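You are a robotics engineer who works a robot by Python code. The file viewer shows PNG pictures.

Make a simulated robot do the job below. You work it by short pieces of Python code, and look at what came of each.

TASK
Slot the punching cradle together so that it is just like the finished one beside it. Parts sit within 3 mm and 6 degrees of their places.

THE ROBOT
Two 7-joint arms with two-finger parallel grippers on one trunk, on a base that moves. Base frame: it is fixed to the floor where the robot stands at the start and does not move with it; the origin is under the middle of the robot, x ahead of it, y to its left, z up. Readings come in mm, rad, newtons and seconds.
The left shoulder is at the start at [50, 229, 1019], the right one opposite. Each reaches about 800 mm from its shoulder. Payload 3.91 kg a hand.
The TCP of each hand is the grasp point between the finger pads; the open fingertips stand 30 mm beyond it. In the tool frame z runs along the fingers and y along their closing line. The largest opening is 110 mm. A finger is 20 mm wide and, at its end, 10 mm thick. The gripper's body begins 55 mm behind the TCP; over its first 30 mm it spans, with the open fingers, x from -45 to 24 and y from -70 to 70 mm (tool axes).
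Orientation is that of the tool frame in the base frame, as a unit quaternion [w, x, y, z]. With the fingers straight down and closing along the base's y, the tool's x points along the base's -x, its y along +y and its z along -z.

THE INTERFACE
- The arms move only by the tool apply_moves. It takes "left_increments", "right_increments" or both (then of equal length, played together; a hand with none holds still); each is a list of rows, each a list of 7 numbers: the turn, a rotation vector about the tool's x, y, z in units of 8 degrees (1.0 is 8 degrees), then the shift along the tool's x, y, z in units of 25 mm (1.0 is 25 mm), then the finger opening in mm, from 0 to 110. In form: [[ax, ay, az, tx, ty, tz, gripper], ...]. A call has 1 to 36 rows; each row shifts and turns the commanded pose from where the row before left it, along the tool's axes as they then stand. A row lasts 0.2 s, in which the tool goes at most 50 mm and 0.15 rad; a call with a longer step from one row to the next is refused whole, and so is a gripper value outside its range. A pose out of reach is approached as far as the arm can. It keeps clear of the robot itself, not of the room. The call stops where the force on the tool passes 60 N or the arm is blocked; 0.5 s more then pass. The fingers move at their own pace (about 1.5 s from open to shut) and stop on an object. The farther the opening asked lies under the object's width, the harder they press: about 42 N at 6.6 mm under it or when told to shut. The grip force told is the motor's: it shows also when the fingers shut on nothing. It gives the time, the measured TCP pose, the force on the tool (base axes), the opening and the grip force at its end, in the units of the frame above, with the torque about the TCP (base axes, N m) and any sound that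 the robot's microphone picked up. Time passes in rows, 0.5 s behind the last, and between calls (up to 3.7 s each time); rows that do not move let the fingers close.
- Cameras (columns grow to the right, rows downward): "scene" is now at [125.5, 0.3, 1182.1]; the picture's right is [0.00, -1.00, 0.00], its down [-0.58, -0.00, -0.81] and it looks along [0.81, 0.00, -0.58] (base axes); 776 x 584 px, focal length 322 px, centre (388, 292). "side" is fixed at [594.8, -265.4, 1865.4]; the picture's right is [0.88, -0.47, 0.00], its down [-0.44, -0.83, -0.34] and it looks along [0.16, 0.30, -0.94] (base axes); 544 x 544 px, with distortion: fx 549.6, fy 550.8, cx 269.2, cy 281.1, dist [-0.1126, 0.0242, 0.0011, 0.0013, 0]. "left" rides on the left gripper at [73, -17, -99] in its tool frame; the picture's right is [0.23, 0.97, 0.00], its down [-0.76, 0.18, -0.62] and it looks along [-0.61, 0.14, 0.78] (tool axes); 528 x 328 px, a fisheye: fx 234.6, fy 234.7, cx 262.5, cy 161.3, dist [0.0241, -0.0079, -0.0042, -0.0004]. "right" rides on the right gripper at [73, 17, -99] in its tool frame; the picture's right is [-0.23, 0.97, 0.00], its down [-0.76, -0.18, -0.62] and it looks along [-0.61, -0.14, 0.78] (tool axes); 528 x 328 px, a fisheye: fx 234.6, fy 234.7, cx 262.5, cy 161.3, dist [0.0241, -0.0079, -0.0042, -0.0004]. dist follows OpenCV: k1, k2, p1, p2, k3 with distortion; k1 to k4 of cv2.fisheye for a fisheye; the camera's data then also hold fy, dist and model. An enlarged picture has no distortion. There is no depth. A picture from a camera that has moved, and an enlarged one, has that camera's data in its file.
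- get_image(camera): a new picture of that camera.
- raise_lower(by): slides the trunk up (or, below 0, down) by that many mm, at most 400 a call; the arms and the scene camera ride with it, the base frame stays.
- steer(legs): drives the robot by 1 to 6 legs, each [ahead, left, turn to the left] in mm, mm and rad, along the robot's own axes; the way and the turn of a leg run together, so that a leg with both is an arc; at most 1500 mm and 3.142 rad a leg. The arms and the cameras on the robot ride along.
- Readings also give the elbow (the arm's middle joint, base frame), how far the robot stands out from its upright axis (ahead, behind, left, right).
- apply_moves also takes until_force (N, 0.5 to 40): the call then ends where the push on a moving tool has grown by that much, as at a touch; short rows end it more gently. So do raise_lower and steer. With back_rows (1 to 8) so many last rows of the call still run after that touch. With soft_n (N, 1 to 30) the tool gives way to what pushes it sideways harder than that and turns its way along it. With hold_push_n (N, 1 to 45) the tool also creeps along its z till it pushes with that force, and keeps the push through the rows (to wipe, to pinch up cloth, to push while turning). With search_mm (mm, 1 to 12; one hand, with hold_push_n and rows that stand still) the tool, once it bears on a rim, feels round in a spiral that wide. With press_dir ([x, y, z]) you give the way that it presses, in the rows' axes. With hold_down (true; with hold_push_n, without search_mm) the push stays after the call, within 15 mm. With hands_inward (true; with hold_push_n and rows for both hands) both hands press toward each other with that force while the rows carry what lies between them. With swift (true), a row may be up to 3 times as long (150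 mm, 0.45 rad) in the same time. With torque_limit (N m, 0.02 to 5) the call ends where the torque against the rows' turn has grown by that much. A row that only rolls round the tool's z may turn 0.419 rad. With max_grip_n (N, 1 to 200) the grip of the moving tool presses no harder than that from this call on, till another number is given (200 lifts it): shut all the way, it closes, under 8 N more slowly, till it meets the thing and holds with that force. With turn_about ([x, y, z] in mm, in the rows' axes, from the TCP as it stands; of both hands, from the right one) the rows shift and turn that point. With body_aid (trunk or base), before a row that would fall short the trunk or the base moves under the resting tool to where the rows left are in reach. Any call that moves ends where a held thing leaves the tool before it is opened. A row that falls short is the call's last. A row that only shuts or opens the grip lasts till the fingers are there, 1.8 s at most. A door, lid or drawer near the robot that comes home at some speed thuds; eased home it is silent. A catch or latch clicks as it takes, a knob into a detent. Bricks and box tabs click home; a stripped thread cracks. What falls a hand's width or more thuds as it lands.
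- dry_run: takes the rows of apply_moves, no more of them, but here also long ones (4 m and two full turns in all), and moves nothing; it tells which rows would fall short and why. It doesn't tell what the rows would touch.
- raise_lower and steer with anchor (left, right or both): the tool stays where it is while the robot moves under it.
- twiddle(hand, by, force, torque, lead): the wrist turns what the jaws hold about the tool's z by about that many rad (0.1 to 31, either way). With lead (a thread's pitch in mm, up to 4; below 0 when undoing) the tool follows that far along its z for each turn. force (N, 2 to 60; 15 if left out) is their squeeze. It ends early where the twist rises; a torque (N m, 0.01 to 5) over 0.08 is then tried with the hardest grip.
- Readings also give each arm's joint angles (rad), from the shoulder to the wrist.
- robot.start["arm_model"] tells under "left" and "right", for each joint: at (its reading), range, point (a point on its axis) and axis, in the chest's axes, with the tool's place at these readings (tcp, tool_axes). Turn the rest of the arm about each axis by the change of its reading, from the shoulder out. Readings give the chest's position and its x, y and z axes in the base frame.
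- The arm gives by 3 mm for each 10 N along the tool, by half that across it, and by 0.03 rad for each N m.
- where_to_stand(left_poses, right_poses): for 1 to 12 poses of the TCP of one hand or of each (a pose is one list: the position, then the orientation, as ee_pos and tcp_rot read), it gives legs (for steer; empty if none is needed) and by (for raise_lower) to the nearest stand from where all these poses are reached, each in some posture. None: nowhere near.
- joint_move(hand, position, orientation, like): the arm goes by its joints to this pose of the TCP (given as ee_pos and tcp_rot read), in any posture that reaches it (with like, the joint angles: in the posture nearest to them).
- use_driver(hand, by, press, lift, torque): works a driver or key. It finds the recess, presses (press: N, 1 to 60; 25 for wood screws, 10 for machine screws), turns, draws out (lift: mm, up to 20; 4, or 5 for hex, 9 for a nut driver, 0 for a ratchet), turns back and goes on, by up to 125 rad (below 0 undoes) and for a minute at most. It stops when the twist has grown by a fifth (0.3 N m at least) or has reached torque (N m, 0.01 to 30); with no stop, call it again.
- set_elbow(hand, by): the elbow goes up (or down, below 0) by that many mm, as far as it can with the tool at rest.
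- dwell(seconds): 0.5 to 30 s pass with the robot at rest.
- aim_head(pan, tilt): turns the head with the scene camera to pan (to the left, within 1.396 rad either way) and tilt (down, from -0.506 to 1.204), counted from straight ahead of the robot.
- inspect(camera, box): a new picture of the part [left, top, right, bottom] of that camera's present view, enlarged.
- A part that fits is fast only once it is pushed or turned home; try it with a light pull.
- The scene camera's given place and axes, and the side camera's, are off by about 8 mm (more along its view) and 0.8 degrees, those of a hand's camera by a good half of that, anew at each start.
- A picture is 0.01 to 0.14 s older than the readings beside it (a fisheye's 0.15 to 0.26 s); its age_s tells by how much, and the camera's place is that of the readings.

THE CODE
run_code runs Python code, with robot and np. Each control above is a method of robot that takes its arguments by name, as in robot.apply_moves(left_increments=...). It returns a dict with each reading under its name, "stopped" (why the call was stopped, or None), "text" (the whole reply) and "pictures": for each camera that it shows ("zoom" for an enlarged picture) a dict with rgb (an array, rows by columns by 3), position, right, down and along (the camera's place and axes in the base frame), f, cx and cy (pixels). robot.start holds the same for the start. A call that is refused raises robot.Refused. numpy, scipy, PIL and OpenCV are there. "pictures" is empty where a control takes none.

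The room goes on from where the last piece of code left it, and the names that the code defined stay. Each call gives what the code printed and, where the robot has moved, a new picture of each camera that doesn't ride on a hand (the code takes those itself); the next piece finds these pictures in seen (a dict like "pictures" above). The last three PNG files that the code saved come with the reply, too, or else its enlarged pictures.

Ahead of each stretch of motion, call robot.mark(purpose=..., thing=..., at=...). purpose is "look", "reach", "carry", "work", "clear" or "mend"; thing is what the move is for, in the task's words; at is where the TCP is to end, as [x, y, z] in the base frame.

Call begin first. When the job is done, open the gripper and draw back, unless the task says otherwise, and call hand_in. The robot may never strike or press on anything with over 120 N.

Request:
begin()

```text
The code runs in /workdir/runs/start0.
time: 0.0
left_ee_pos: [482.9, 203.1, 1154.8]
left_tcp_rot: [0.0, -0.001, 1.0, 0.0]
left_ft_force: [0.3, -0.3, -0.8]
left_moment: [-0.02, -0.05, 0.02]
left_grip_width: 110.2
left_finger_force: 0.0
left_joint angles: [2.313, 0.475, -1.766, 1.077, -1.044, 2.011, -2.484]
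left_elbow: [262.8, 352.4, 1208.7]
right_ee_pos: [384.5, -159.2, 1153.5]
right_tcp_rot: [0.0, 0.0, 1.0, 0.0]
right_ft_force: [0.2, -0.6, 0.6]
right_moment: [-0.01, 0.01, -0.02]
right_grip_width: 109.9
right_finger_force: 0.1
right_joint angles: [2.337, 0.592, -1.564, 1.51, -0.918, 2.011, -2.07]
right_elbow: [243.7, -383.3, 1208.9]
trunk travel left (down, up): [-239.0, 264.0]
robot x, y, heading: [-1.1, -2.7, 0.003]
stands out: [533.0, 295.0, 421.0, 447.0]
chest position: [0.7, 1.8, 1019.9]
chest axes: [[1.0, 0.0, 0.0], [0.0, 1.0, 0.0], [0.0, 0.0, 1.0]]
head pan, tilt: [0.002, 0.623]
at 0 s; pictures: scene, side
```

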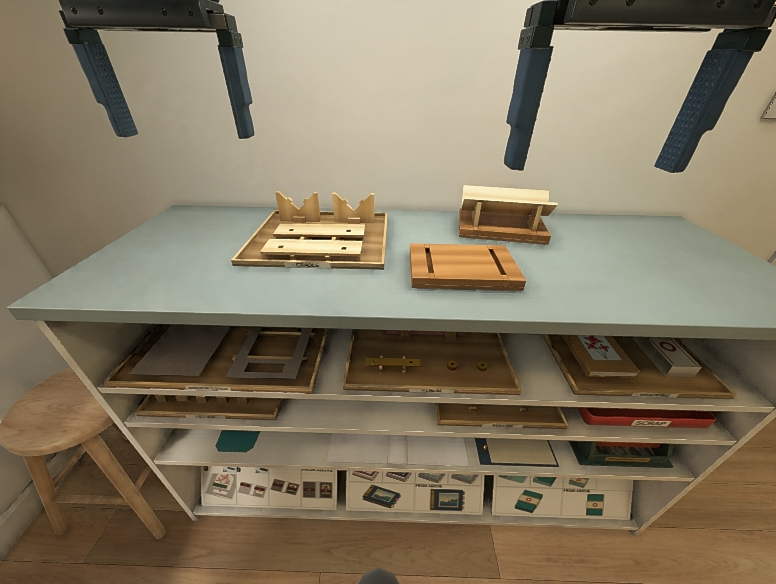

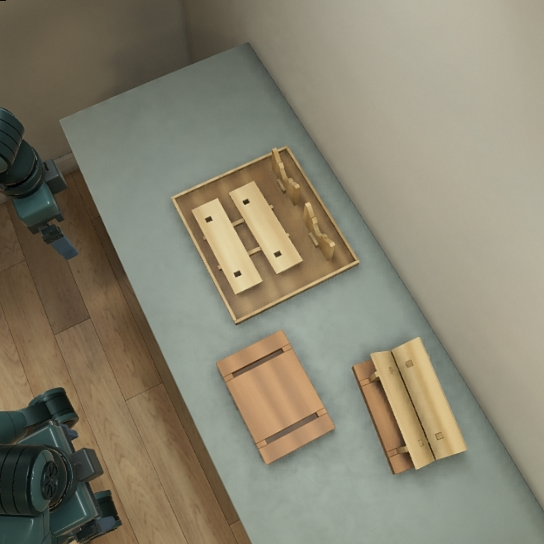

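```python
from PIL import Image
import cv2
def save(p,name):
    Image.fromarray(p['rgb'] if isinstance(p,dict) else p).save(name)
Z={}
for nm,cam,box in [('a','scene',[220,170,400,290]),('b','scene',[440,170,570,260]),('c','scene',[400,220,540,310])]:
    r=robot.inspect(camera=cam,box=box); Z[nm]=r['pictures']['zoom']; save(Z[nm],nm+'.png')
    print({k:(v if k!='rgb' else v.shape) for k,v in Z[nm].items()})
print(r['text'])
print(robot.start.keys())
print(robot.start['arm_model'])
```

```text
{'position': array([1.2550e+02, 3.0000e-01, 1.1821e+03]), 'right': array([ 0.0023, -1.    ,  0.    ]), 'down': array([-0.5834, -0.0013, -0.8122]), 'along': array([ 0.8122,  0.0018, -0.5834]), 'f': 1390.2, 'cx': 724.3, 'cy': 559.3, 'age_s': 0.049, 'rgb': (584, 776, 3)}
{'position': array([1.2550e+02, 3.0000e-01, 1.1821e+03]), 'right': array([ 0.0023, -1.    ,  0.    ]), 'down': array([-0.5834, -0.0013, -0.8122]), 'along': array([ 0.8122,  0.0018, -0.5834]), 'f': 1924.9, 'cx': -310.4, 'cy': 751.6, 'age_s': 0.049, 'rgb': (584, 776, 3)}
{'position': array([1.2550e+02, 3.0000e-01, 1.1821e+03]), 'right': array([ 0.0023, -1.    ,  0.    ]), 'down': array([-0.5834, -0.0013, -0.8122]), 'along': array([ 0.8122,  0.0018, -0.5834]), 'f': 1787.4, 'cx': -66.5, 'cy': 441.7, 'age_s': 0.049, 'rgb': (584, 776, 3)}
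5.54 times; it has an f, cx and cy of its own
dict_keys(['stopped', 'text', 'time', 'left_ee_pos', 'left_tcp_rot', 'left_ft_force', 'left_moment', 'left_grip_width', 'left_finger_force', 'left_joint angles', 'left_elbow', 'right_ee_pos', 'right_tcp_rot', 'right_ft_force', 'right_moment', 'right_grip_width', 'right_finger_force', 'right_joint angles', 'right_elbow', 'trunk travel left (down, up)', 'robot x, y, heading', 'stands out', 'chest position', 'chest axes', 'head pan, tilt', 'pictures', 'arm_model'])
{'left': {'at': [2.31326, 0.47386, -1.7661, 1.07739, -1.04423, 2.00992, -2.48308], 'range': [[-1.15192, 2.96706], [-0.40143, 2.56563], [-2.56563, 2.56563], [0.03491, 2.51327], [-2.86234, 2.86234], [-2.00713, 2.00713], [-3.00197, 3.00197]], 'point': [[50.0, 164.6, 0.0], [50.0, 229.0, 0.0], [111.0, 271.4, 56.0], [262.4, 353.0, 189.7], [338.4, 316.3, 239.6], [484.6, 203.6, 326.5], [484.6, 203.5, 271.5]], 'axis': [[0.0, -1.0, 0.0], [-0.6762, 0.0, 0.7368], [-0.6556, -0.4564, -0.6016], [0.598, 0.1727, -0.7827], [-0.7166, 0.5525, -0.4256], [0.6108, 0.7918, -0.0007], [0.0, 0.0008, 1.0]], 'slides': [False, False, False, False, False, False, False], 'tcp': [484.6, 203.4, 136.5], 'tool_axes': [[-1.0, -0.0014, 0.0], [-0.0014, 1.0, -0.0008], [0.0, -0.0008, -1.0]]}, 'right': {'at': [2.3363, 0.59184, -1.56451, 1.51023, -0.91735, 2.00992, -2.06996], 'range': [[-1.15192, 2.96706], [-0.40143, 2.56563], [-2.56563, 2.56563], [0.03491, 2.51327], [-2.86234, 2.86234], [-2.00713, 2.00713], [-3.00197, 3.00197]], 'point': [[50.0, -164.6, 0.0], [50.0, -229.0, 0.0], [105.7, -280.9, 53.5], [243.5, -385.3, 186.1], [296.5, -321.2, 237.9], [384.9, -159.1, 324.7], [384.9, -159.1, 269.7]], 'axis': [[0.0, -1.0, 0.0], [0.6929, 0.0, -0.7211], [0.5984, -0.5579, 0.575], [-0.6954, -0.0053, 0.7186], [0.4334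, 0.7946, 0.4252], [-0.8779, 0.4788, 0.0], [0.0, 0.0, -1.0]], 'slides': [False, False, False, False, False, False, False], 'tcp': [385.0, -159.1, 134.7], 'tool_axes': [[-1.0, 0.0001, 0.0], [0.0001, 1.0, 0.0], [0.0, 0.0, -1.0]]}}
at 0 s; pictures: a.png, b.png, c.png
```

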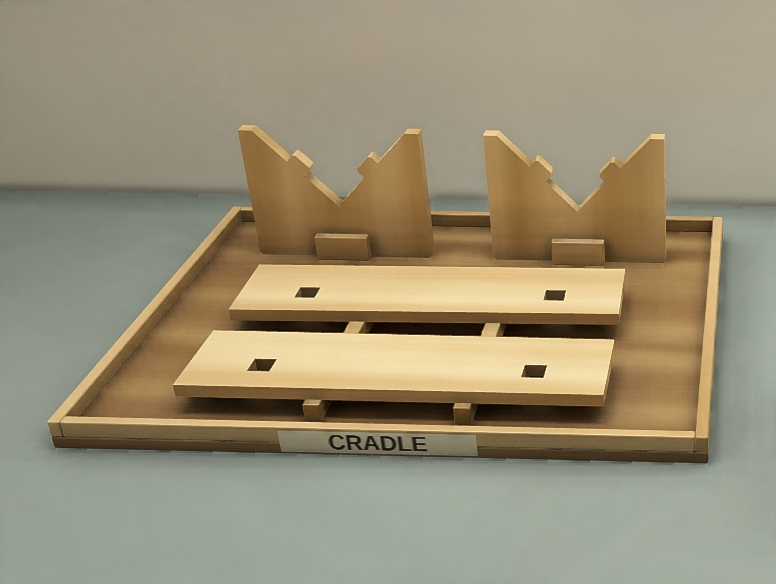

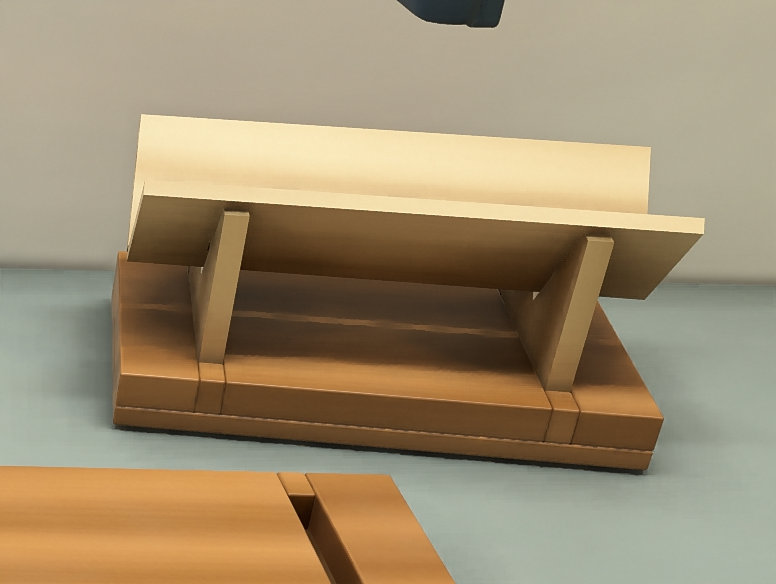

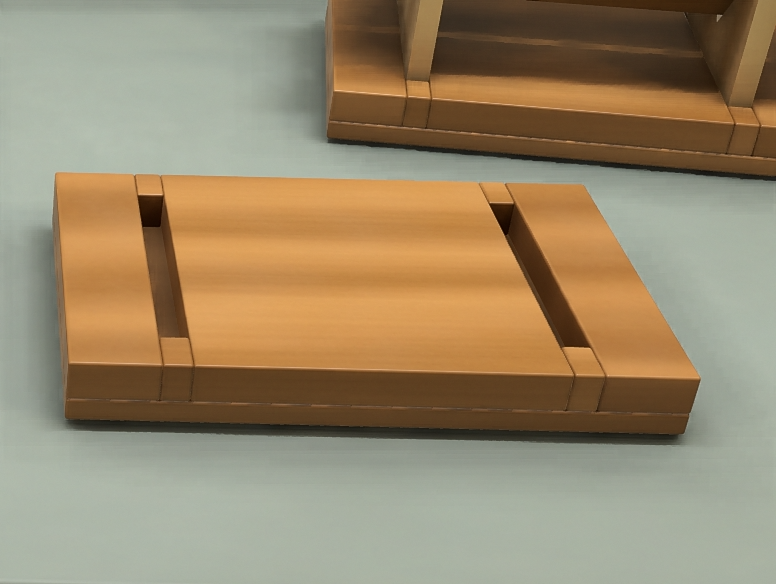

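```python
for nm,cam,box in [('d','side',[165,135,365,335]),('e','side',[205,325,345,470]),('f','side',[340,330,480,480])]:
    r=robot.inspect(camera=cam,box=box); Z[nm]=r['pictures']['zoom']; save(Z[nm],nm+'.png')
    print({k:(v if k!='rgb' else v.shape) for k,v in Z[nm].items()})
for k,p in robot.start['pictures'].items(): print(k,{k:(v if k!='rgb' else v.shape) for k,v in p.items()})
```

```text
{'position': array([ 594.8, -265.4, 1865.4]), 'right': array([ 0.8821, -0.4711,  0.    ]), 'down': array([-0.4431, -0.8296, -0.3399]), 'along': array([ 0.1601,  0.2998, -0.9405]), 'f': 1476.5, 'cx': 283.8, 'cy': 397.8, 'age_s': 0.045, 'rgb': (544, 544, 3)}
{'position': array([ 594.8, -265.4, 1865.4]), 'right': array([ 0.8821, -0.4711,  0.    ]), 'down': array([-0.4431, -0.8296, -0.3399]), 'along': array([ 0.1601,  0.2998, -0.9405]), 'f': 2029.8, 'cx': 250.5, 'cy': -161.9, 'age_s': 0.045, 'rgb': (544, 544, 3)}
{'position': array([ 594.8, -265.4, 1865.4]), 'right': array([ 0.8821, -0.4711,  0.    ]), 'down': array([-0.4431, -0.8296, -0.3399]), 'along': array([ 0.1601,  0.2998, -0.9405]), 'f': 1924.5, 'cx': -232.0, 'cy': -171.3, 'age_s': 0.045, 'rgb': (544, 544, 3)}
scene {'position': array([1.2550e+02, 3.0000e-01, 1.1821e+03]), 'right': array([ 0.0023, -1.    ,  0.    ]), 'down': array([-0.5834, -0.0013, -0.8122]), 'along': array([ 0.8122,  0.0018, -0.5834]), 'f': 322.5, 'cx': 388.0, 'cy': 292.0, 'age_s': 0.049, 'rgb': (584, 776, 3)}
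right {'position': array([ 312.1, -143. , 1252.5]), 'right': array([ 2.280e-01,  9.736e-01, -1.000e-04]), 'down': array([ 0.7617, -0.1782,  0.6229]), 'along': array([ 0.6065, -0.1421, -0.7822]), 'f': 234.6, 'cx': 262.5, 'cy': 161.3, 'fy': 234.7, 'dist': array([ 0.0241, -0.0079, -0.0042, -0.0004]), 'model': 'fisheye', 'age_s': 0.183, 'rgb': (328, 528, 3)}
left {'position': array([ 411.2,  186. , 1254.7]), 'right': array([-0.2281,  0.9736, -0.0014]), 'down': array([0.7615, 0.1793, 0.6228]), 'along': array([ 0.6067,  0.141 , -0.7823]), 'f': 234.6, 'cx': 262.5, 'cy': 161.3, 'fy': 234.7, 'dist': array([ 0.0241, -0.0079, -0.0042, -0.0004]), 'model': 'fisheye', 'age_s': 0.192, 'rgb': (328, 528, 3)}
side {'position': array([ 594.8, -265.4, 1865.4]), 'right': array([ 0.8821, -0.4711,  0.    ]), 'down': array([-0.4431, -0.8296, -0.3399]), 'along': array([ 0.1601,  0.2998, -0.9405]), 'f': 549.6, 'cx': 269.2, 'cy': 281.1, 'fy': 550.8, 'dist': array([-0.1126,  0.0242,  0.0011,  0.0013,  0.    ]), 'model': 'radial', 'age_s': 0.045, 'rgb': (544, 544, 3)}
at 0 s; pictures: d.png, e.png, f.png
```

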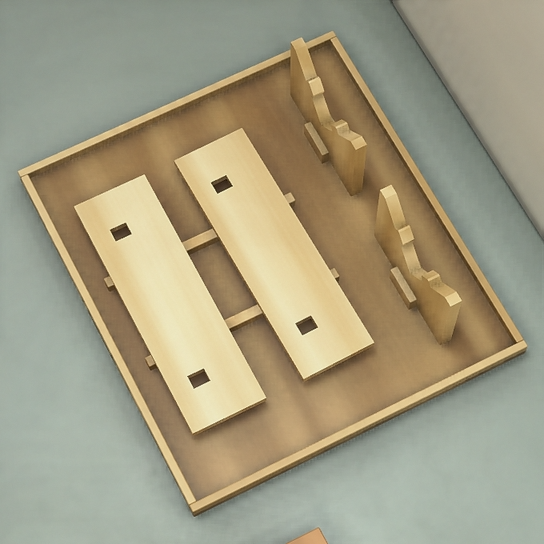

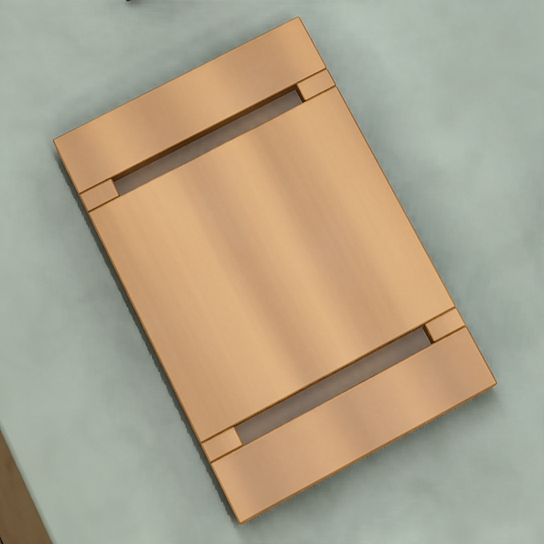

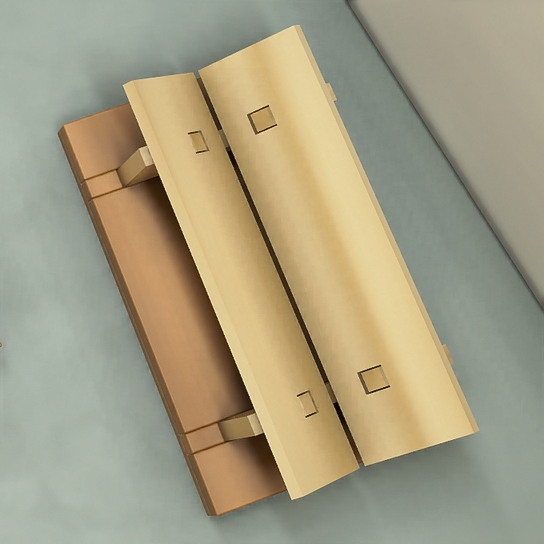

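```python
for nm,cam,box in [('g','scene',[265,180,385,235]),('h','scene',[255,215,375,270])]:
    r=robot.inspect(camera=cam,box=box); Z[nm]=r['pictures']['zoom']; save(Z[nm],nm+'.png')
    print({k:(v if k!='rgb' else v.shape) for k,v in Z[nm].items()})
L=robot.get_image(camera='left')['pictures']['left'];R=robot.get_image(camera='right')['pictures']['right']
save(np.vstack([L['rgb'],R['rgb']]),'lr.png')
```

```text
{'position': array([1.2550e+02, 3.0000e-01, 1.1821e+03]), 'right': array([ 0.0023, -1.    ,  0.    ]), 'down': array([-0.5834, -0.0013, -0.8122]), 'along': array([ 0.8122,  0.0018, -0.5834]), 'f': 2085.3, 'cx': 795.4, 'cy': 838.4, 'age_s': 0.049, 'rgb': (584, 776, 3)}
{'position': array([1.2550e+02, 3.0000e-01, 1.1821e+03]), 'right': array([ 0.0023, -1.    ,  0.    ]), 'down': array([-0.5834, -0.0013, -0.8122]), 'along': array([ 0.8122,  0.0018, -0.5834]), 'f': 2085.3, 'cx': 860.1, 'cy': 612.1, 'age_s': 0.049, 'rgb': (584, 776, 3)}
at 0 s; pictures: g.png, h.png, lr.png
```

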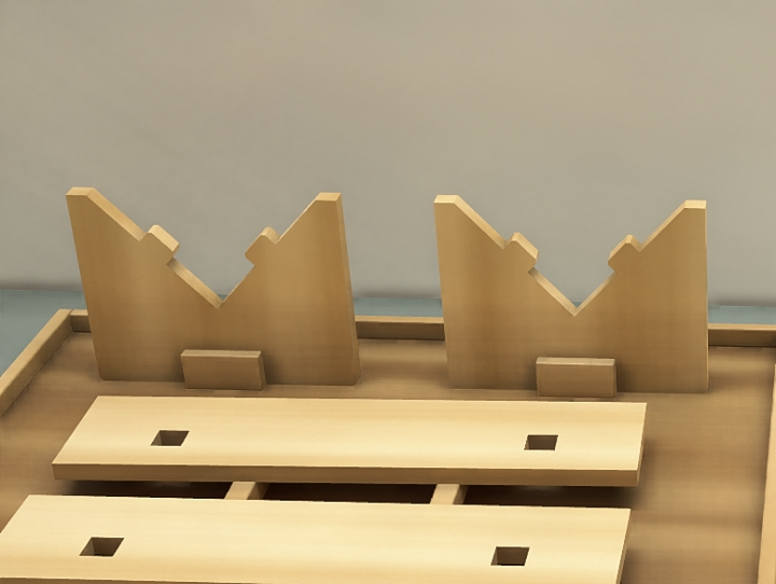

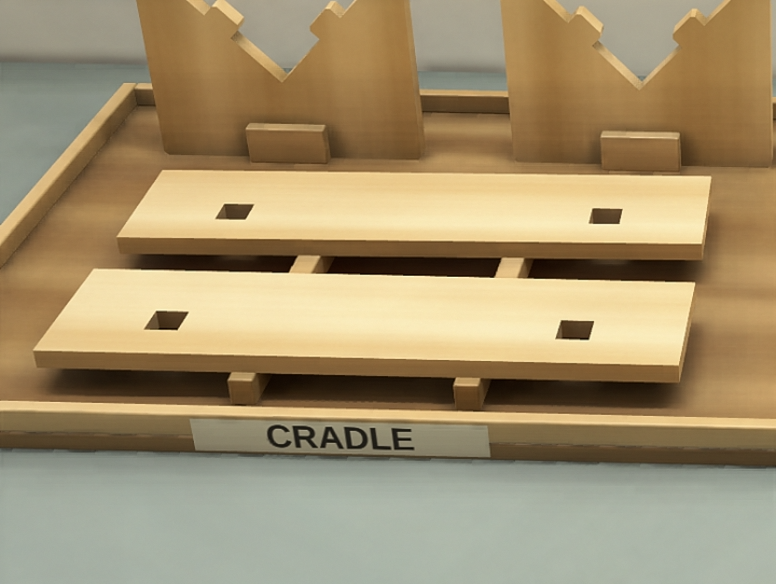

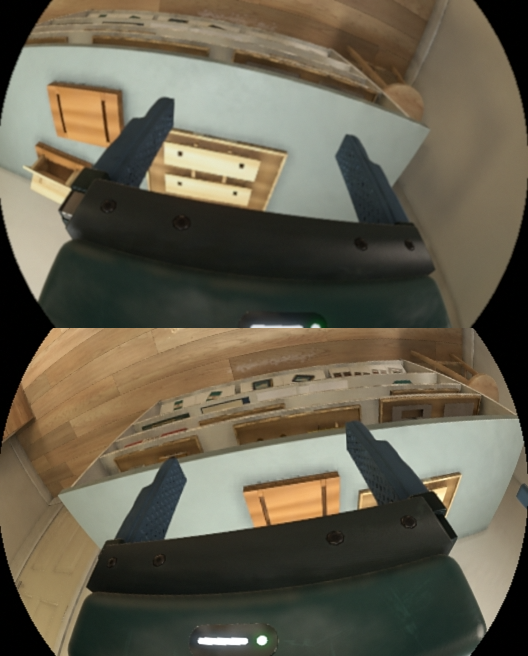

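```python
np.set_printoptions(precision=2,suppress=True,linewidth=160)
from scipy.spatial.transform import Rotation as Rot
from scipy.optimize import least_squares
def camR(p):
    M=np.array([p['right'],p['down'],p['along']],float).T
    u,s,vt=np.linalg.svd(M); return u@vt
def ray(p,uv):
    u,v=uv
    if p.get('model')=='fisheye':
        K=np.array([[p['f'],0,p['cx']],[0,p['fy'],p['cy']],[0,0,1.]])
        x,y=cv2.fisheye.undistortPoints(np.array([[[u,v]]],float),K,np.array(p['dist'],float))[0,0]
    elif p.get('model')=='radial':
        K=np.array([[p['f'],0,p['cx']],[0,p['fy'],p['cy']],[0,0,1.]])
        x,y=cv2.undistortPoints(np.array([[[u,v]]],float),K,np.array(p['dist'],float))[0,0]
    else: x,y=(u-p['cx'])/p['f'],(v-p['cy'])/p['f']
    d=camR(p)@np.array([x,y,1.]); return np.array(p['position'],float),d/np.linalg.norm(d)
def tri(*obs):
    A=np.zeros((3,3));b=np.zeros(3);rs=[ray(p,uv) for p,uv in obs]
    for o,d in rs:
        M=np.eye(3)-np.outer(d,d);A+=M;b+=M@o
    X=np.linalg.solve(A,b)
    return X,[float(np.linalg.norm(np.cross(X-o,d))) for o,d in rs]
def onz(p,uv,z):
    o,d=ray(p,uv); return o+d*(z-o[2])/d[2]
P={'bFL':(('c',(56,173)),('e',(298,17))),'bFR':(('c',(584,185)),('e',(496,382))),'bNR':(('c',(700,378)),('e',(240,523))),'bNL':(('c',(68,363)),('e',(54,141))),
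'n_NL':(('h',(34,351)),('d',(74,206))),'n_FL':(('h',(94,269)),('d',(145,174))),'n_FR':(('h',(695,282)),('d',(265,398))),'n_NR':(('h',(680,366)),('d',(193,431))),
'f_NL':(('h',(117,237)),('d',(174,160))),'f_FL':(('h',(163,170)),('d',(242,128))),'f_FR':(('h',(711,177)),('d',(373,342))),'f_NR':(('h',(702,244)),('d',(304,376))),
'e1L':(('g',(66,194)),('d',(291,41))),'e1R':(('g',(338,200)),('d',(356,149))),'e2L':(('g',(434,203)),('d',(380,189))),'e2R':(('g',(706,208)),('d',(450,305))),
'mFL':(('b',(141,114)),('f',(294,27))),'mFR':(('b',(651,147)),('f',(474,433))),'mNR':(('b',(705,219)),('f',(299,497))),'mNL':(('b',(145,181)),('f',(133,80))),
'mbNR':(('b',(663,418)),('f',(216,515))),'mbNL':(('b',(121,374)),('f',(63,125))),
}
for k,v in P.items():
    print(k,*tri(*[(Z[a],uv) for a,uv in v]))
```

```text
bFL [740.37 -44.37 867.23] [0.7891393349779596, 0.789139334977996]
bFR [ 738.3  -246.17  863.38] [0.7790391444935619, 0.7790391444935698]
bNR [ 600.81 -243.72  865.89] [0.6053610687138953, 0.6053610687138906]
bNL [603.57 -42.13 869.48] [0.6010352203874747, 0.6010352203874899]
n_NL [697.37 259.22 871.17] [1.531649793092095, 1.5316497930923036]
n_FL [756.55 258.83 869.93] [1.6907349267792648, 1.6907349267794458]
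n_FR [752.59  57.76 867.16] [1.223511248715172, 1.2235112487152138]
n_NR [695.56  59.18 867.23] [1.8163280619310114, 1.8163280619309519]
f_NL [781.33 258.77 869.9 ] [2.0692980095777544, 2.069298009577922]
f_FL [840.04 259.42 868.74] [2.2139646376854176, 2.2139646376854882]
f_FR [842.69  58.83 864.93] [2.1240373998513613, 2.1240373998512654]
f_NR [785.49  58.72 865.57] [2.3942406921902157, 2.3942406921902255]
e1L [891.76 275.42 926.61] [3.3491954280602565, 3.349195428060185]
e1R [890.56 174.56 924.78] [3.3268932959210225, 3.3268932959209874]
e2L [890.22 138.9  923.71] [3.174543764798252, 3.17454376479824]
e2R [889.03  38.07 922.21] [3.117403103134537, 3.117403103134539]
mFL [ 935.33 -184.94  929.48] [1.6998862810214088, 1.699886281021515]
mFR [ 903.25 -386.3   926.13] [1.2922613543603982, 1.292261354360407]
mNR [ 815.44 -370.7   928.38] [0.7014753994316398, 0.7014753994314072]
mNL [ 850.02 -170.18  930.73] [1.7703099739131163, 1.7703099739131078]
mbNR [ 791.06 -365.82  860.03] [0.3757028294958163, 0.3757028294957468]
mbNL [ 823.68 -165.71  863.11] [1.1736459270399717, 1.1736459270400283]
at 0 s; pictures: none, as the robot has not moved
```

```python
S0=robot.start['pictures']['scene'];D0=robot.start['pictures']['side']
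print(tri((S0,(8,308)),(D0,(60,121))), tri((S0,(173,206)),(D0,(248,43))))
for uv in [(8,308),(388,318),(775,329)]: print(onz(S0,uv,842))
for uv in [(195,520),(635,533),(380,569)]: print('floor',onz(S0,uv,0), onz(S0,uv,300))
def Rzy(z,y):
    z=np.array(z,float);z/=np.linalg.norm(z);y=np.array(y,float);y-=z*(y@z);y/=np.linalg.norm(y)
    return np.array([np.cross(y,z),y,z]).T
def q(R):
    x,y,z,w=Rot.from_matrix(R).as_quat(); return [w,x,y,z]
def Rq(qq):
    w,x,y,z=qq; return Rot.from_quat([x,y,z,w]).as_matrix()
def pose(p,R): return [float(a) for a in list(p)+q(R)]
for ysign in (1,-1):
    r=robot.where_to_stand(left_poses=[pose([893,225,895],Rzy([0,0,-1],[ysign,0,0])),pose([893,88,895],Rzy([0,0,-1],[ysign,0,0]))])
    print(r['text'])
r=robot.where_to_stand(left_poses=[pose([893,225,895],Rzy([0,0,-1],[1,0,0])),pose([893,88,895],Rzy([0,0,-1],[1,0,0])),pose([670,-213,895],Rzy([0,0,-1],[0,1,0])),pose([670,-73,895],Rzy([0,0,-1],[0,1,0]))]);print(r['text'])
r=robot.inspect(camera='side',box=[0,300,244,544]);save(r['pictures']['zoom'],'a.png')
r=robot.inspect(camera='side',box=[0,90,190,280]);save(r['pictures']['zoom'],'b.png')
r=robot.inspect(camera='scene',box=[180,330,660,584]);save(r['pictures']['zoom'],'c.png')
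```

```text
(array([531.39, 614.27, 857.84]), [0.2617698239633337, 0.26176982396307447]) (array([1008.56,  614.15,  847.93]), [2.5739962362041107, 2.5739962362039677])
[551.15 643.79 842.  ]
[526.55   1.21 842.  ]
[ 501.49 -602.07  842.  ]
floor [532.33 612.34   0.  ] [429.08 457.01 300.  ]
floor [ 500.85 -759.45    0.  ] [ 405.59 -566.64  300.  ]
floor [412.54  23.84   0.  ] [339.69  17.86 300.  ]
legs: [[225.0, 150.0, 0.0], [0.0, 0.0, -1.047]]
by: 0.0
legs: [[225.0, 150.0, 0.0], [0.0, 0.0, -1.047]]
by: 0.0
legs: [[225.0, 150.0, 0.0], [0.0, 0.0, -1.047]]
by: 0.0
at 0 s; pictures: scene, side, a.png, b.png, c.png
```

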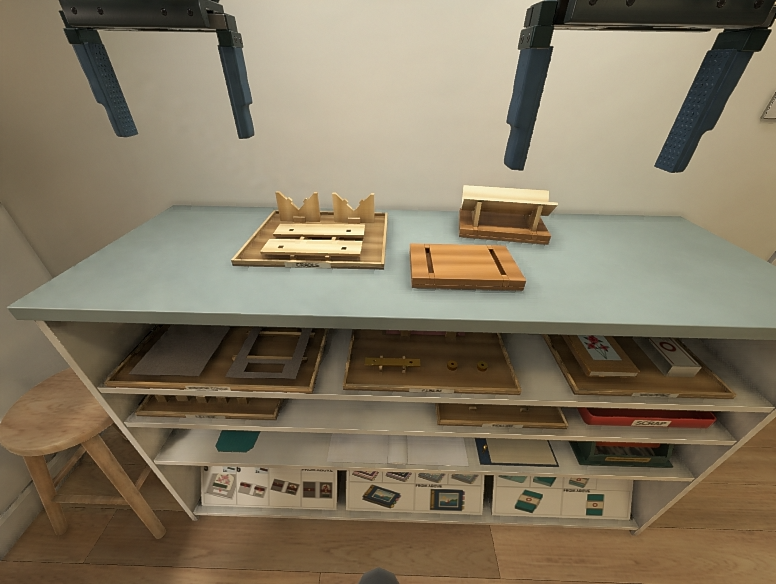

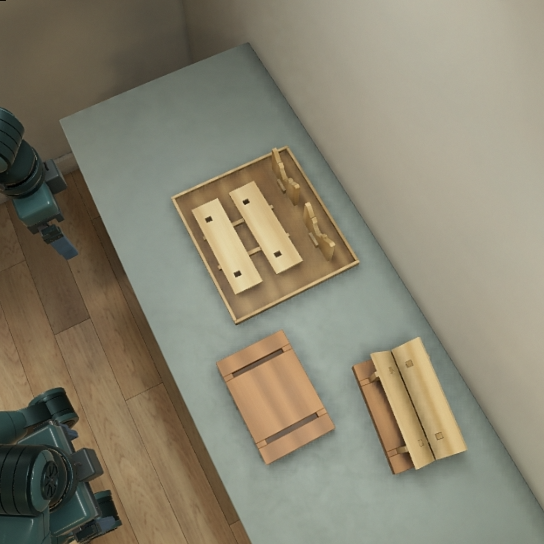

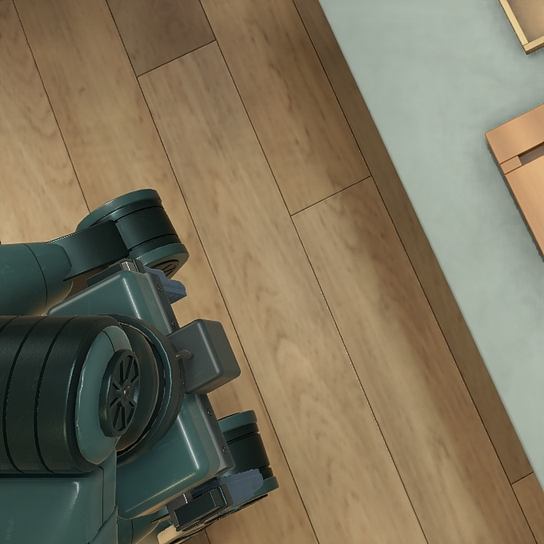

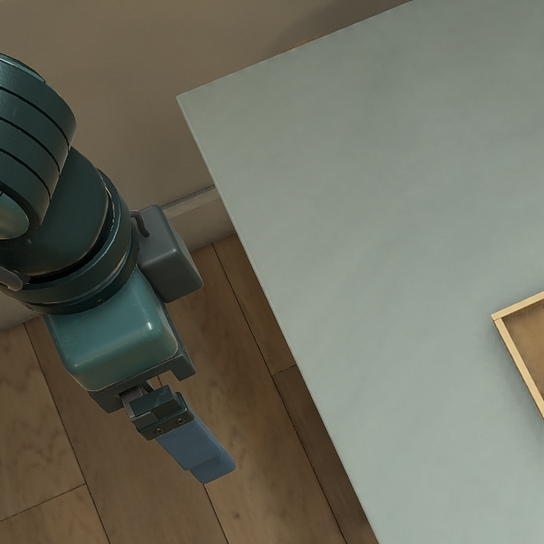

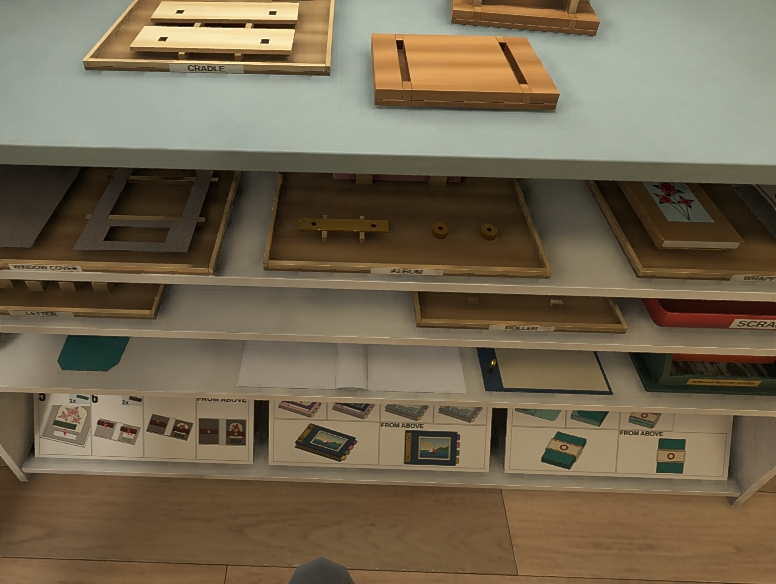

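```python
r=robot.inspect(camera='side',box=[0,300,244,544]);p=r['pictures']['zoom']
for uv in [(160,197),(187,255),(255,412),(277,485)]: print(onz(p,uv,80),onz(p,uv,120))
AM=robot.start['arm_model']
def fk(h,qq,full=False):
    m=AM[h];R=np.eye(3);t=np.zeros(3);pts=[];axs=[]
    for i in range(7):
        a=np.array(m['axis'][i]);a=a/np.linalg.norm(a);p=np.array(m['point'][i])
        pts.append(R@p+t);axs.append(R@a)
        th=qq[i]-m['at'][i];K=np.array([[0,-a[2],a[1]],[a[2],0,-a[0]],[-a[1],a[0],0]])
        Ri=np.eye(3)+np.sin(th)*K+(1-np.cos(th))*K@K
        t=R@(p-Ri@p)+t;R=R@Ri
    P=R@np.array(m['tcp'])+t;RR=R@np.array(m['tool_axes']).T
    return (P,RR,np.array(pts),np.array(axs)) if full else (P,RR)
for h in AM:
    P_,R_,pts,axs=fk(h,np.zeros(7),True);print(h,P_);print(R_);print(np.hstack([pts,axs]))
```

```text
[127.54 281.39  80.  ] [138.   269.14 120.  ]
[132.48 180.58  80.  ] [142.83 170.59 120.  ]
[138.59 -72.72  80.  ] [148.81 -77.03 120.  ]
[ 129.26 -176.79   80.  ] [ 139.69 -178.78  120.  ]
left [  49.82  228.97 -799.97]
[[-1.  0. -0.]
 [ 0.  1. -0.]
 [ 0. -0. -1.]]
[[  50.    164.6     0.      0.     -1.      0.  ]
 [  50.    229.      0.      1.      0.      0.  ]
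 [  50.02  228.94  -93.03   -0.     -0.      1.  ]
 [  69.96  228.97 -309.96   -0.     -1.     -0.  ]
 [  49.94  228.93 -405.94    0.     -0.      1.  ]
 [  49.86  228.93 -609.97   -0.     -1.     -0.  ]
 [  49.82  228.97 -664.97    0.      0.      1.  ]]
right [  50.09 -229.03 -799.95]
[[-1.  0.  0.]
 [ 0.  1.  0.]
 [-0.  0. -1.]]
[[  50.   -164.6     0.      0.     -1.      0.  ]
 [  50.   -229.      0.     -1.      0.      0.  ]
 [  49.98 -228.99  -93.05   -0.     -0.     -1.  ]
 [  70.02 -229.   -310.     -0.     -1.      0.  ]
 [  50.05 -229.03 -405.93   -0.      0.     -1.  ]
 [  49.98 -229.03 -609.95   -0.     -1.     -0.  ]
 [  49.98 -229.03 -664.95    0.      0.     -1.  ]]
at 0 s; pictures: 019_zoom.png
```

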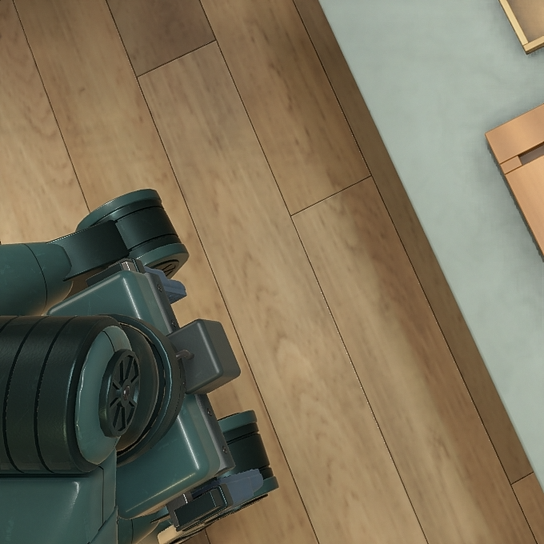

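```python
PIC={}
def zoom(name,cam,c,mag=6):
    W,H={'scene':(776,584),'side':(544,544),'left':(528,328),'right':(528,328)}[cam]
    w,h=W/mag,H/mag
    l=min(max(c[0]-w/2,0),W-w);t=min(max(c[1]-h/2,0),H-h)
    r=robot.inspect(camera=cam,box=[int(round(l)),int(round(t)),int(round(l+w)),int(round(t+h))]);p=r['pictures']['zoom'];p['cam']=cam;PIC[name]=p;return p
zoom('s0_ends','scene',(325,225));zoom('s0_boards','scene',(314,240));zoom('s0_base','scene',(468,265));zoom('s0_model','scene',(507,215))
zoom('d0_e1','side',(286,178));zoom('d0_e2','side',(319,231));zoom('d0_bn','side',(227,246),5);zoom('d0_bf','side',(266,228),5)
zoom('d0_baseL','side',(260,370));zoom('d0_baseR','side',(292,425));zoom('d0_modL','side',(394,375));zoom('d0_modR','side',(425,435))
save(np.hstack([PIC['d0_e1']['rgb'],PIC['d0_e2']['rgb']]),'a.png')
save(np.hstack([PIC['d0_baseL']['rgb'],PIC['d0_baseR']['rgb']]),'b.png')
save(np.hstack([PIC['d0_modL']['rgb'],PIC['d0_modR']['rgb']]),'c.png')
```

```text
at 0 s; pictures: a.png, b.png, c.png
```

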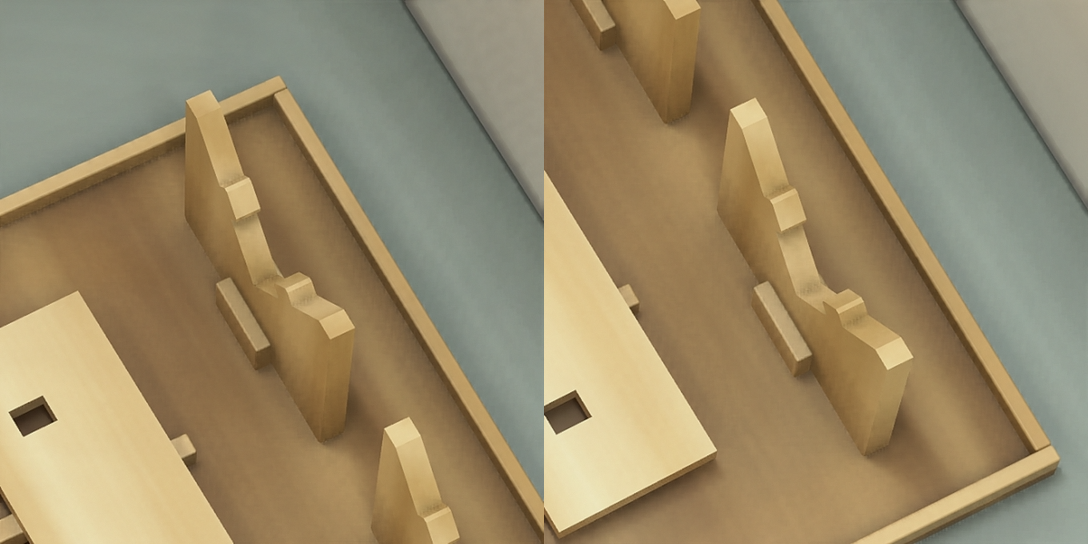

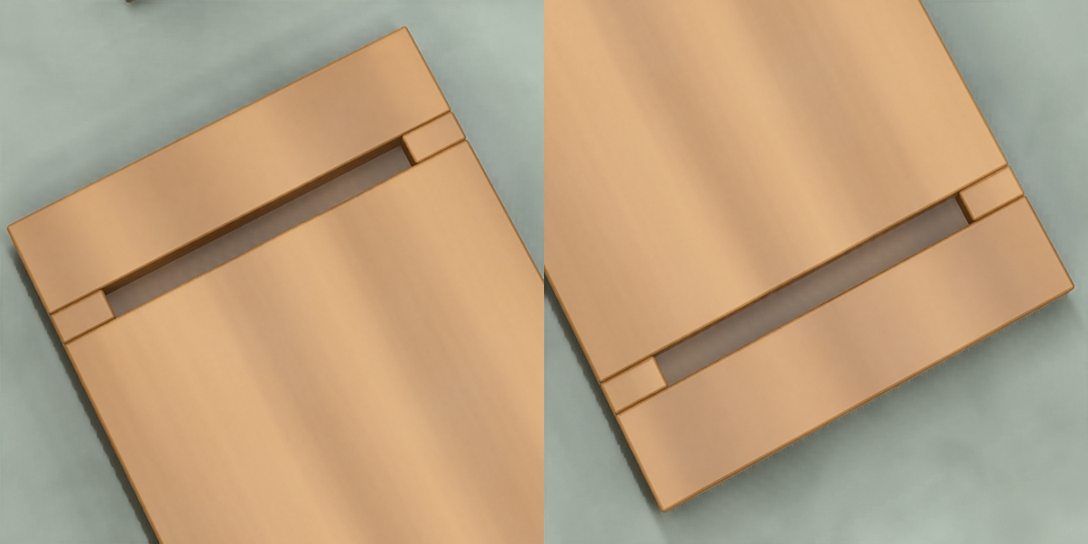

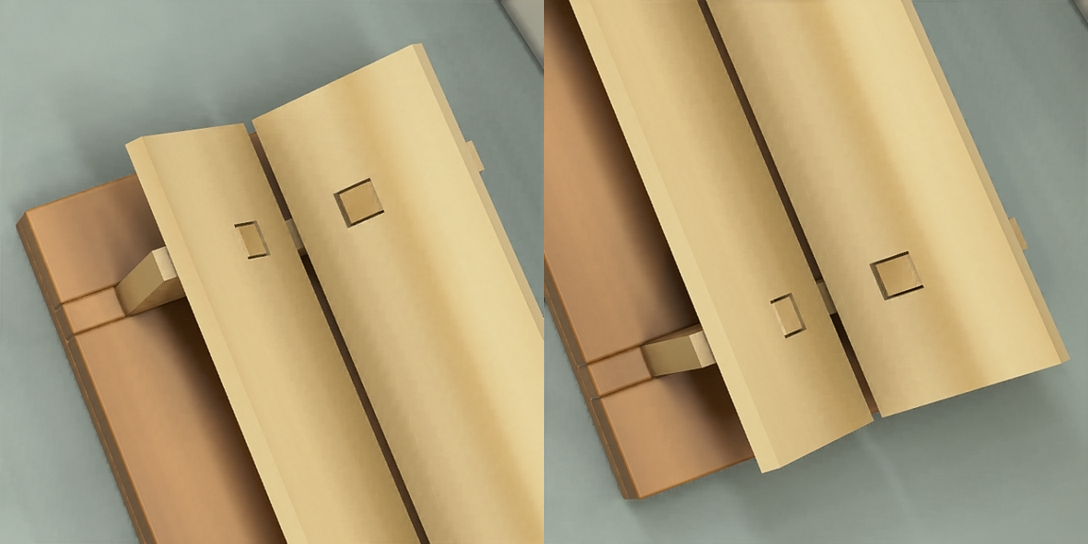

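```python
from scipy.ndimage import map_coordinates, gaussian_filter
V=dict(W=100.,H=80.,hv=36.,et=8.,st=32.,tw=10.,th=7.,bw=58.,bl=200.,bt=8.,hx=-7.,sp=140.,hw=12.,hl=10.,BD=136.,BL=200.,BH=24.,sw=10.,sl=102.,sd=16.)
V={k:np.array([v]) for k,v in V.items()}
for c in ('scene','side','left','right'): V['cam_'+c]=np.zeros(6)
def T(R=np.eye(3),t=(0,0,0)):
    M=np.eye(4);M[:3,:3]=R;M[:3,3]=t;return M
def rv(v): return cv2.Rodrigues(np.radians(np.array(v,float)))[0]
def T6(v): return T(rv(v[:3]),v[3:6])      # degrees, mm
def to6(M): return np.r_[np.degrees(Rot.from_matrix(M[:3,:3]).as_rotvec()),M[:3,3]]
inv=np.linalg.inv
def ap(M,P): return np.asarray(P,float)@M[:3,:3].T+M[:3,3]
s2=np.sqrt(.5)
def loop(P): return [(P[i],P[(i+1)%len(P)]) for i in range(len(P))]
def edges(kind,V):
    g=lambda k:V[k][0]
    E=[]
    if kind=='end':
        W,H,hv,t,st,tw,th=[g(k) for k in 'W H hv et st tw th'.split()]
        f=lambda s,n:(s2*(s-n),hv+s2*(s+n))
        segs=[((W/2,3),(W/2,H)),((W/2,H),(H-hv,H)),((H-hv,H),f(st+tw/2,0)),(f(st+tw/2,0),f(st+tw/2,th-1.5)),(f(st+tw/2-1.5,th),f(st-tw/2+1.5,th)),(f(st-tw/2,th-1.5),f(st-tw/2,0)),(f(st-tw/2,0),(0,hv)),((0,0),(W/2-3,0))]
        for sx in (1,-1):
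            for y in (t/2,-t/2):
                for a,b in segs: E.append(((sx*a[0],y,a[1]),(sx*b[0],y,b[1])))
            for a in [(W/2,H),(H-hv,H)]: E.append(((sx*a[0],-t/2,a[1]),(sx*a[0],t/2,a[1])))
    if kind=='board':
        w,l,t,hx,sp,hw,hl=[g(k) for k in 'bw bl bt hx sp hw hl'.split()]
        C=[(-1,-1),(1,-1),(1,1),(-1,1)]
        for z in (0,t):
            E+=loop([(a*w/2,b*l/2,z) for a,b in C])
            for s in (1,-1): E+=loop([(hx+a*hw/2,s*sp/2+b*hl/2,z) for a,b in C])
        E+=[((a*w/2,b*l/2,0),(a*w/2,b*l/2,t)) for a,b in C]
    if kind=='base':
        D,L,H,sp,sw,sl,sd=[g(k) for k in 'BD BL BH sp sw sl sd'.split()]
        C=[(-1,-1),(1,-1),(1,1),(-1,1)]
        E+=loop([(a*D/2,b*L/2,0) for a,b in C])
        E+=[((a*D/2,b*L/2,0),(a*D/2,b*L/2,-20)) for a,b in C]
        for z in (0,-sd):
            for s in (1,-1): E+=loop([(a*sl/2,s*sp/2+b*sw/2,z) for a,b in C])
    return np.array(E,float)
def inside(kind,P,V,e=0.12):
    g=lambda k:V[k][0]
    x,y,z=P[...,0],P[...,1],P[...,2]
    if kind=='end':
        ax=abs(x);s=s2*(ax+z-g('hv'));n=s2*(z-g('hv')-ax)
        return (abs(y)<g('et')/2-e)&(z>e)&(z<g('H')-e)&(ax<g('W')/2-e)&((n<-e)|((abs(s-g('st'))<g('tw')/2-e)&(n<g('th')-e)&(abs(s-g('st'))+n<g('tw')/2+g('th')-1.7)))
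    if kind=='board':
        return (abs(x)<g('bw')/2-e)&(abs(y)<g('bl')/2-e)&(z>e)&(z<g('bt')-e)&~((abs(x-g('hx'))<g('hw')/2+e)&(abs(abs(y)-g('sp')/2)<g('hl')/2+e))
    if kind=='base':
        return (abs(x)<g('BD')/2-e)&(abs(y)<g('BL')/2-e)&(z<-e)&(z>-24)&~((abs(x)<g('sl')/2+e)&(abs(abs(y)-g('sp')/2)<g('sw')/2+e)&(z>-g('sd')-e))
    if kind=='holder': return (abs(x)<17)&(abs(y)<11)&(z>-1)&(z<15)
    if kind[0]=='hand':
        w=kind[1]/2
        return ((abs(x)<12)&(abs(y)>w-1)&(abs(y)<w+14)&(z<32)&(z>0))|((abs(x)<14)&(abs(y)>w-1)&(abs(y)<w+20)&(z<=5)&(z>-60))|((x>-48)&(x<30)&(abs(y)<75)&(z<-54)&(z>-260))|((x>0)&(x<100)&(abs(y)<50)&(z<-102)&(z>-150))|((abs(x)<55)&(abs(y)<55)&(z<-110)&(z>-260))
def camT(p,V):
    M=T(camR(p),p['position']) if '_T' not in p else p['_T']
    p['_T']=M
    M=M@T6(V['cam_'+p['cam']])
    if p.get('nu') in V: M=M@T6(V[p['nu']])
    return M
def proj(p,X,V,M=None):
    Xc=ap(inv(camT(p,V)) if M is None else M,X)
    a=Xc[...,:2]/np.maximum(Xc[...,2:3],1e-3)
    if p.get('model')=='fisheye':
        r=np.linalg.norm(a,axis=-1,keepdims=True)+1e-12;th=np.arctan(r);k=p['dist']
        a=a/r*th*(1+k[0]*th**2+k[1]*th**4+k[2]*th**6+k[3]*th**8)
    elif p.get('model')=='radial':
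        r2=(a**2).sum(-1,keepdims=True);k=p['dist'];a=a*(1+k[0]*r2+k[1]*r2*r2)
    return a*np.array([p['f'],p.get('fy',p['f'])])+np.array([p['cx'],p['cy']])
STEPS=np.r_[np.arange(.4,12,.4),np.arange(12,120,1.5),np.arange(120,420,6)]
def samples(p,objs,V,step=7):
    out=[];M=camT(p,V);o=M[:3,3];Hh,Ww=p['rgb'].shape[:2]
    sol=[(k,inv(f(V))) for k,f,*_ in objs]
    for oi,(k,f,*use) in enumerate(objs):
        if k not in('end','board','base') or (use and not use[0]): continue
        E=ap(f(V),edges(k,V));uv=proj(p,E,V);ei=[];tt=[]
        for i in range(len(E)):
            Lp=np.linalg.norm(uv[i,1]-uv[i,0])
            if Lp<9: continue
            Lp=min(Lp,2500);n=max(1,int((Lp-8)/step));t=(4+(np.arange(n)+.5)*(Lp-8)/n)/Lp
            ei+=[i]*n;tt+=list(t)
        if not ei: continue
        ei=np.array(ei);tt=np.array(tt);X=E[ei,0]+(E[ei,1]-E[ei,0])*tt[:,None];u=proj(p,X,V)
        ok=(u[:,0]>5)&(u[:,0]<Ww-6)&(u[:,1]>5)&(u[:,1]<Hh-6)&((X-o)@M[:3,2]>15)
        ei,tt,X,u=ei[ok],tt[ok],X[ok],u[ok]
        if not len(ei): continue
        d=o-X;dist=np.linalg.norm(d,axis=1,keepdims=True);d/=dist
        Q=X[:,None]+d[:,None]*STEPS[None,:,None];hid=np.zeros(len(X),bool)
        for kk,Mi in sol: hid|=(inside(kk,ap(Mi,Q),V)&(STEPS[None]<dist-10)).any(1)
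        ei,tt,X,u=ei[~hid],tt[~hid],X[~hid],u[~hid]
        if not len(ei): continue
        dd=E[ei,1]-E[ei,0];dd/=np.linalg.norm(dd,axis=1,keepdims=True)
        tg=proj(p,X+dd*.2,V)-u;tg/=np.linalg.norm(tg,axis=1,keepdims=True)
        out.append(dict(oi=oi,ei=ei,tt=tt,u=u,tg=tg))
    return out
def measure(p,sm,R,thr=2.0):
    if '_g' not in p: p['_g']=[gaussian_filter(p['rgb'][...,c].astype(float),.8) for c in range(3)]
    res=[]
    for s in sm:
        tg=s['tg'];n=np.c_[-tg[:,1],tg[:,0]];r=np.arange(-R-1,R+1.01,.5);a=np.arange(-3,3.1,1)
        Q=s['u'][:,None,None]+n[:,None,None]*r[None,:,None,None]+tg[:,None,None]*a[None,None,:,None]
        I=np.stack([map_coordinates(g,[Q[...,1]-.5,Q[...,0]-.5],order=1,mode='nearest').mean(2) for g in p['_g']],-1)
        G=np.linalg.norm(I[:,2:]-I[:,:-2],axis=-1)/np.sqrt(3);rr=r[1:-1]
        pk=(G[:,1:-1]>=G[:,2:])&(G[:,1:-1]>=G[:,:-2])&(G[:,1:-1]>thr)
        sc=np.sqrt(G[:,1:-1])*pk*np.exp(-.5*(rr[1:-1]/(R*.7))**2);j=sc.argmax(1)+1;ii=np.arange(len(j));ok=sc.max(1)>0
        a_,b_,c_=G[ii,j-1],G[ii,j],G[ii,j+1];off=rr[j]+.5*np.clip(.5*(a_-c_)/(a_-2*b_+c_-1e-9),-1,1)
        if ok.any(): res.append(dict(oi=s['oi'],ei=s['ei'][ok],tt=s['tt'][ok],n=n[ok],m=(s['u']+n*off[:,None])[ok],w=np.clip(b_[ok]/8,.3,1)))
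    return res
def fit(views,free,Rs=(12,8,5,3,3),sig=2.0,verbose=True,extra=None):
    # views: [(pic,objs)], free: {name: sigma or (mean,sigma)}
    names=list(free);mu=np.concatenate([np.broadcast_to(free[k][0] if isinstance(free[k],tuple) else V[k],V[k].shape) for k in names]).astype(float)
    sg=np.concatenate([np.broadcast_to(free[k][1] if isinstance(free[k],tuple) else free[k],V[k].shape) for k in names]).astype(float)
    def unpack(x):
        U=dict(V);i=0
        for k in names: n=len(V[k]);U[k]=x[i:i+n].copy();i+=n
        return U
    x=np.concatenate([V[k] for k in names]).astype(float)
    for R in Rs:
        U=unpack(x);ms=[measure(p,samples(p,o,U),R) for p,o in views]
        def res(x):
            U=unpack(x);Ec={k:edges(k,U) for k in('end','board','base')};out=[]
            for (p,o),m in zip(views,ms):
                Mi=inv(camT(p,U))
                for s in m:
                    k,f=o[s['oi']][:2];E=Ec[k];X=E[s['ei'],0]+(E[s['ei'],1]-E[s['ei'],0])*s['tt'][:,None]
                    out.append(((proj(p,X,U,Mi@f(U))-s['m'])*s['n']).sum(1))
            return np.concatenate(out)
        w0=np.concatenate([s['w'] for m in ms for s in m])
        r=res(x);J=np.stack([(res(x+np.eye(len(x))[i]*1e-3)-r)/1e-3 for i in range(len(x))],1);dx=np.zeros(len(x))
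        for it in range(12):
            rr=r+J@dx;w=w0/(1+(rr/max(R/4,.7))**2)/sig**2
            A=J.T@(J*w[:,None])+np.diag(1/sg**2);dx=-np.linalg.solve(A,J.T@(w*r)+(x-mu)/sg**2)
        x=x+dx
    r=res(x);sd=np.sqrt(np.diag(inv(A)));V.update(unpack(x));i=0
    if verbose:
        print('n',len(r),'med px',np.median(abs(r)).round(2))
        for k in names: n=len(V[k]);print(' ',k,V[k],'+-',sd[i:i+n]);i+=n
def overlay(p,objs,sc=1):
    im=cv2.resize(p['rgb'],None,fx=sc,fy=sc,interpolation=cv2.INTER_CUBIC).copy()
    for s in samples(p,[o[:2] for o in objs],V,step=5):
        for u in s['u']: cv2.circle(im,(int((u[0]*sc-.5)*16),int((u[1]*sc-.5)*16)),10,(0,0,255),-1,cv2.LINE_AA,4)
    return im
def flat(n,zk,dz=lambda V:0,y0=0): return lambda V:T(rv([0,0,V[n][2]+y0]),[V[n][0],V[n][1],V[zk][0]+dz(V)])
V.update(zb=np.array([866.]),zbd=np.array([868.]),ze=np.array([924.]),base=np.array([671,-144,-.7]),mod=np.array([875,-277,-9.2]),bn=np.array([725.5,159,-.8]),bf=np.array([812.5,159,1.]),e1=np.array([895,225,-.7]),e2=np.array([894,88.5,-.7]))
fbase=flat('base','zb');fmod=flat('mod','zb')
fbn=flat('bn','zbd',lambda V:-V['bt'][0]);fbf=flat('bf','zbd',lambda V:-V['bt'][0])
fe1=flat('e1','ze',lambda V:-V['H'][0],90);fe2=flat('e2','ze',lambda V:-V['H'][0],90)
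def endin(fb,s): return lambda V:fb(V)@T(t=[0,s*V['sp'][0]/2,-V['sd'][0]])
def boardin(fb,far): return lambda V:fb(V)@T(rv([0,0,0 if far else 180]),[0,0,V['hv'][0]-V['sd'][0]])@T(rv([0,-45,0]))@T(t=[V['st'][0]-V['hx'][0],0,0])
for k in 'abcgh': Z[k]['cam']='scene'
for k in 'def': Z[k]['cam']='side'
# first a point fit on hand-picked corners
def pts(V):
    g=lambda k:V[k][0];o={}
    for a,sx in (('N',-1),('F',1)):
        for b,sy in (('L',1),('R',-1)):
            o['b'+a+b]=ap(fbase(V),[sx*g('BD')/2,sy*g('BL')/2,0]);o['mb'+a+b]=ap(fmod(V),[sx*g('BD')/2,sy*g('BL')/2,0])
            o['n_'+a+b]=ap(fbn(V),[sx*g('bw')/2,sy*g('bl')/2,g('bt')]);o['f_'+a+b]=ap(fbf(V),[sx*g('bw')/2,sy*g('bl')/2,g('bt')])
            o['e1'+b]=ap(fe1(V),[sy*g('W')/2,4,g('H')]);o['e2'+b]=ap(fe2(V),[sy*g('W')/2,4,g('H')])
            o['m'+a+b]=ap(boardin(fmod,a=='F')(V),[g('bw')/2,sy*sx*g('bl')/2,g('bt')])
    return o
def pfit(fun,free):
    names=list(free);x0=np.concatenate([V[k] for k in names]).astype(float);sg=np.concatenate([np.broadcast_to(free[k],V[k].shape) for k in names])
    def un(x):
        U=dict(V);i=0
        for k in names: n=len(V[k]);U[k]=x[i:i+n].copy();i+=n
        return U
    s=least_squares(lambda x:np.r_[fun(un(x)),(x-x0)/sg],x0);V.update(un(s.x));print('rms',np.sqrt(np.mean(fun(V)**2)),{k:V[k] for k in names})
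def f1(U):
    o=pts(U);return np.concatenate([proj(Z[a],o[k],U)-uv for k,v in P.items() for a,uv in v])
CS=np.array([.5,.5,.5,4,4,7.])
pfit(f1,dict(cam_scene=CS,cam_side=CS,zb=50,zbd=50,ze=50,base=50,mod=50,bn=50,bf=50,e1=50,e2=50,BD=5,BL=5,bw=5,bl=5,W=5,hv=5))
```

```text
rms 0.6730730259051486 {'cam_scene': array([ 0.86,  0.27, -0.69,  0.96, -0.97, -2.81]), 'cam_side': array([-0.14,  0.  ,  0.34, -0.22, -0.54,  5.79]), 'zb': array([882.31]), 'zbd': array([880.02]), 'ze': array([937.41]), 'base': array([ 667.97, -145.49,   -1.13]), 'mod': array([ 866.68, -276.46,   -9.88]), 'bn': array([723.69, 153.44,  -1.05]), 'bf': array([808.85, 153.14,   0.38]), 'e1': array([890.62, 218.54,  -1.09]), 'e2': array([887.63,  83.06,  -1.06]), 'BD': array([134.5]), 'BL': array([198.49]), 'bw': array([57.56]), 'bl': array([199.22]), 'W': array([100.04]), 'hv': array([29.58])}
at 0 s; pictures: none, as the robot has not moved
```

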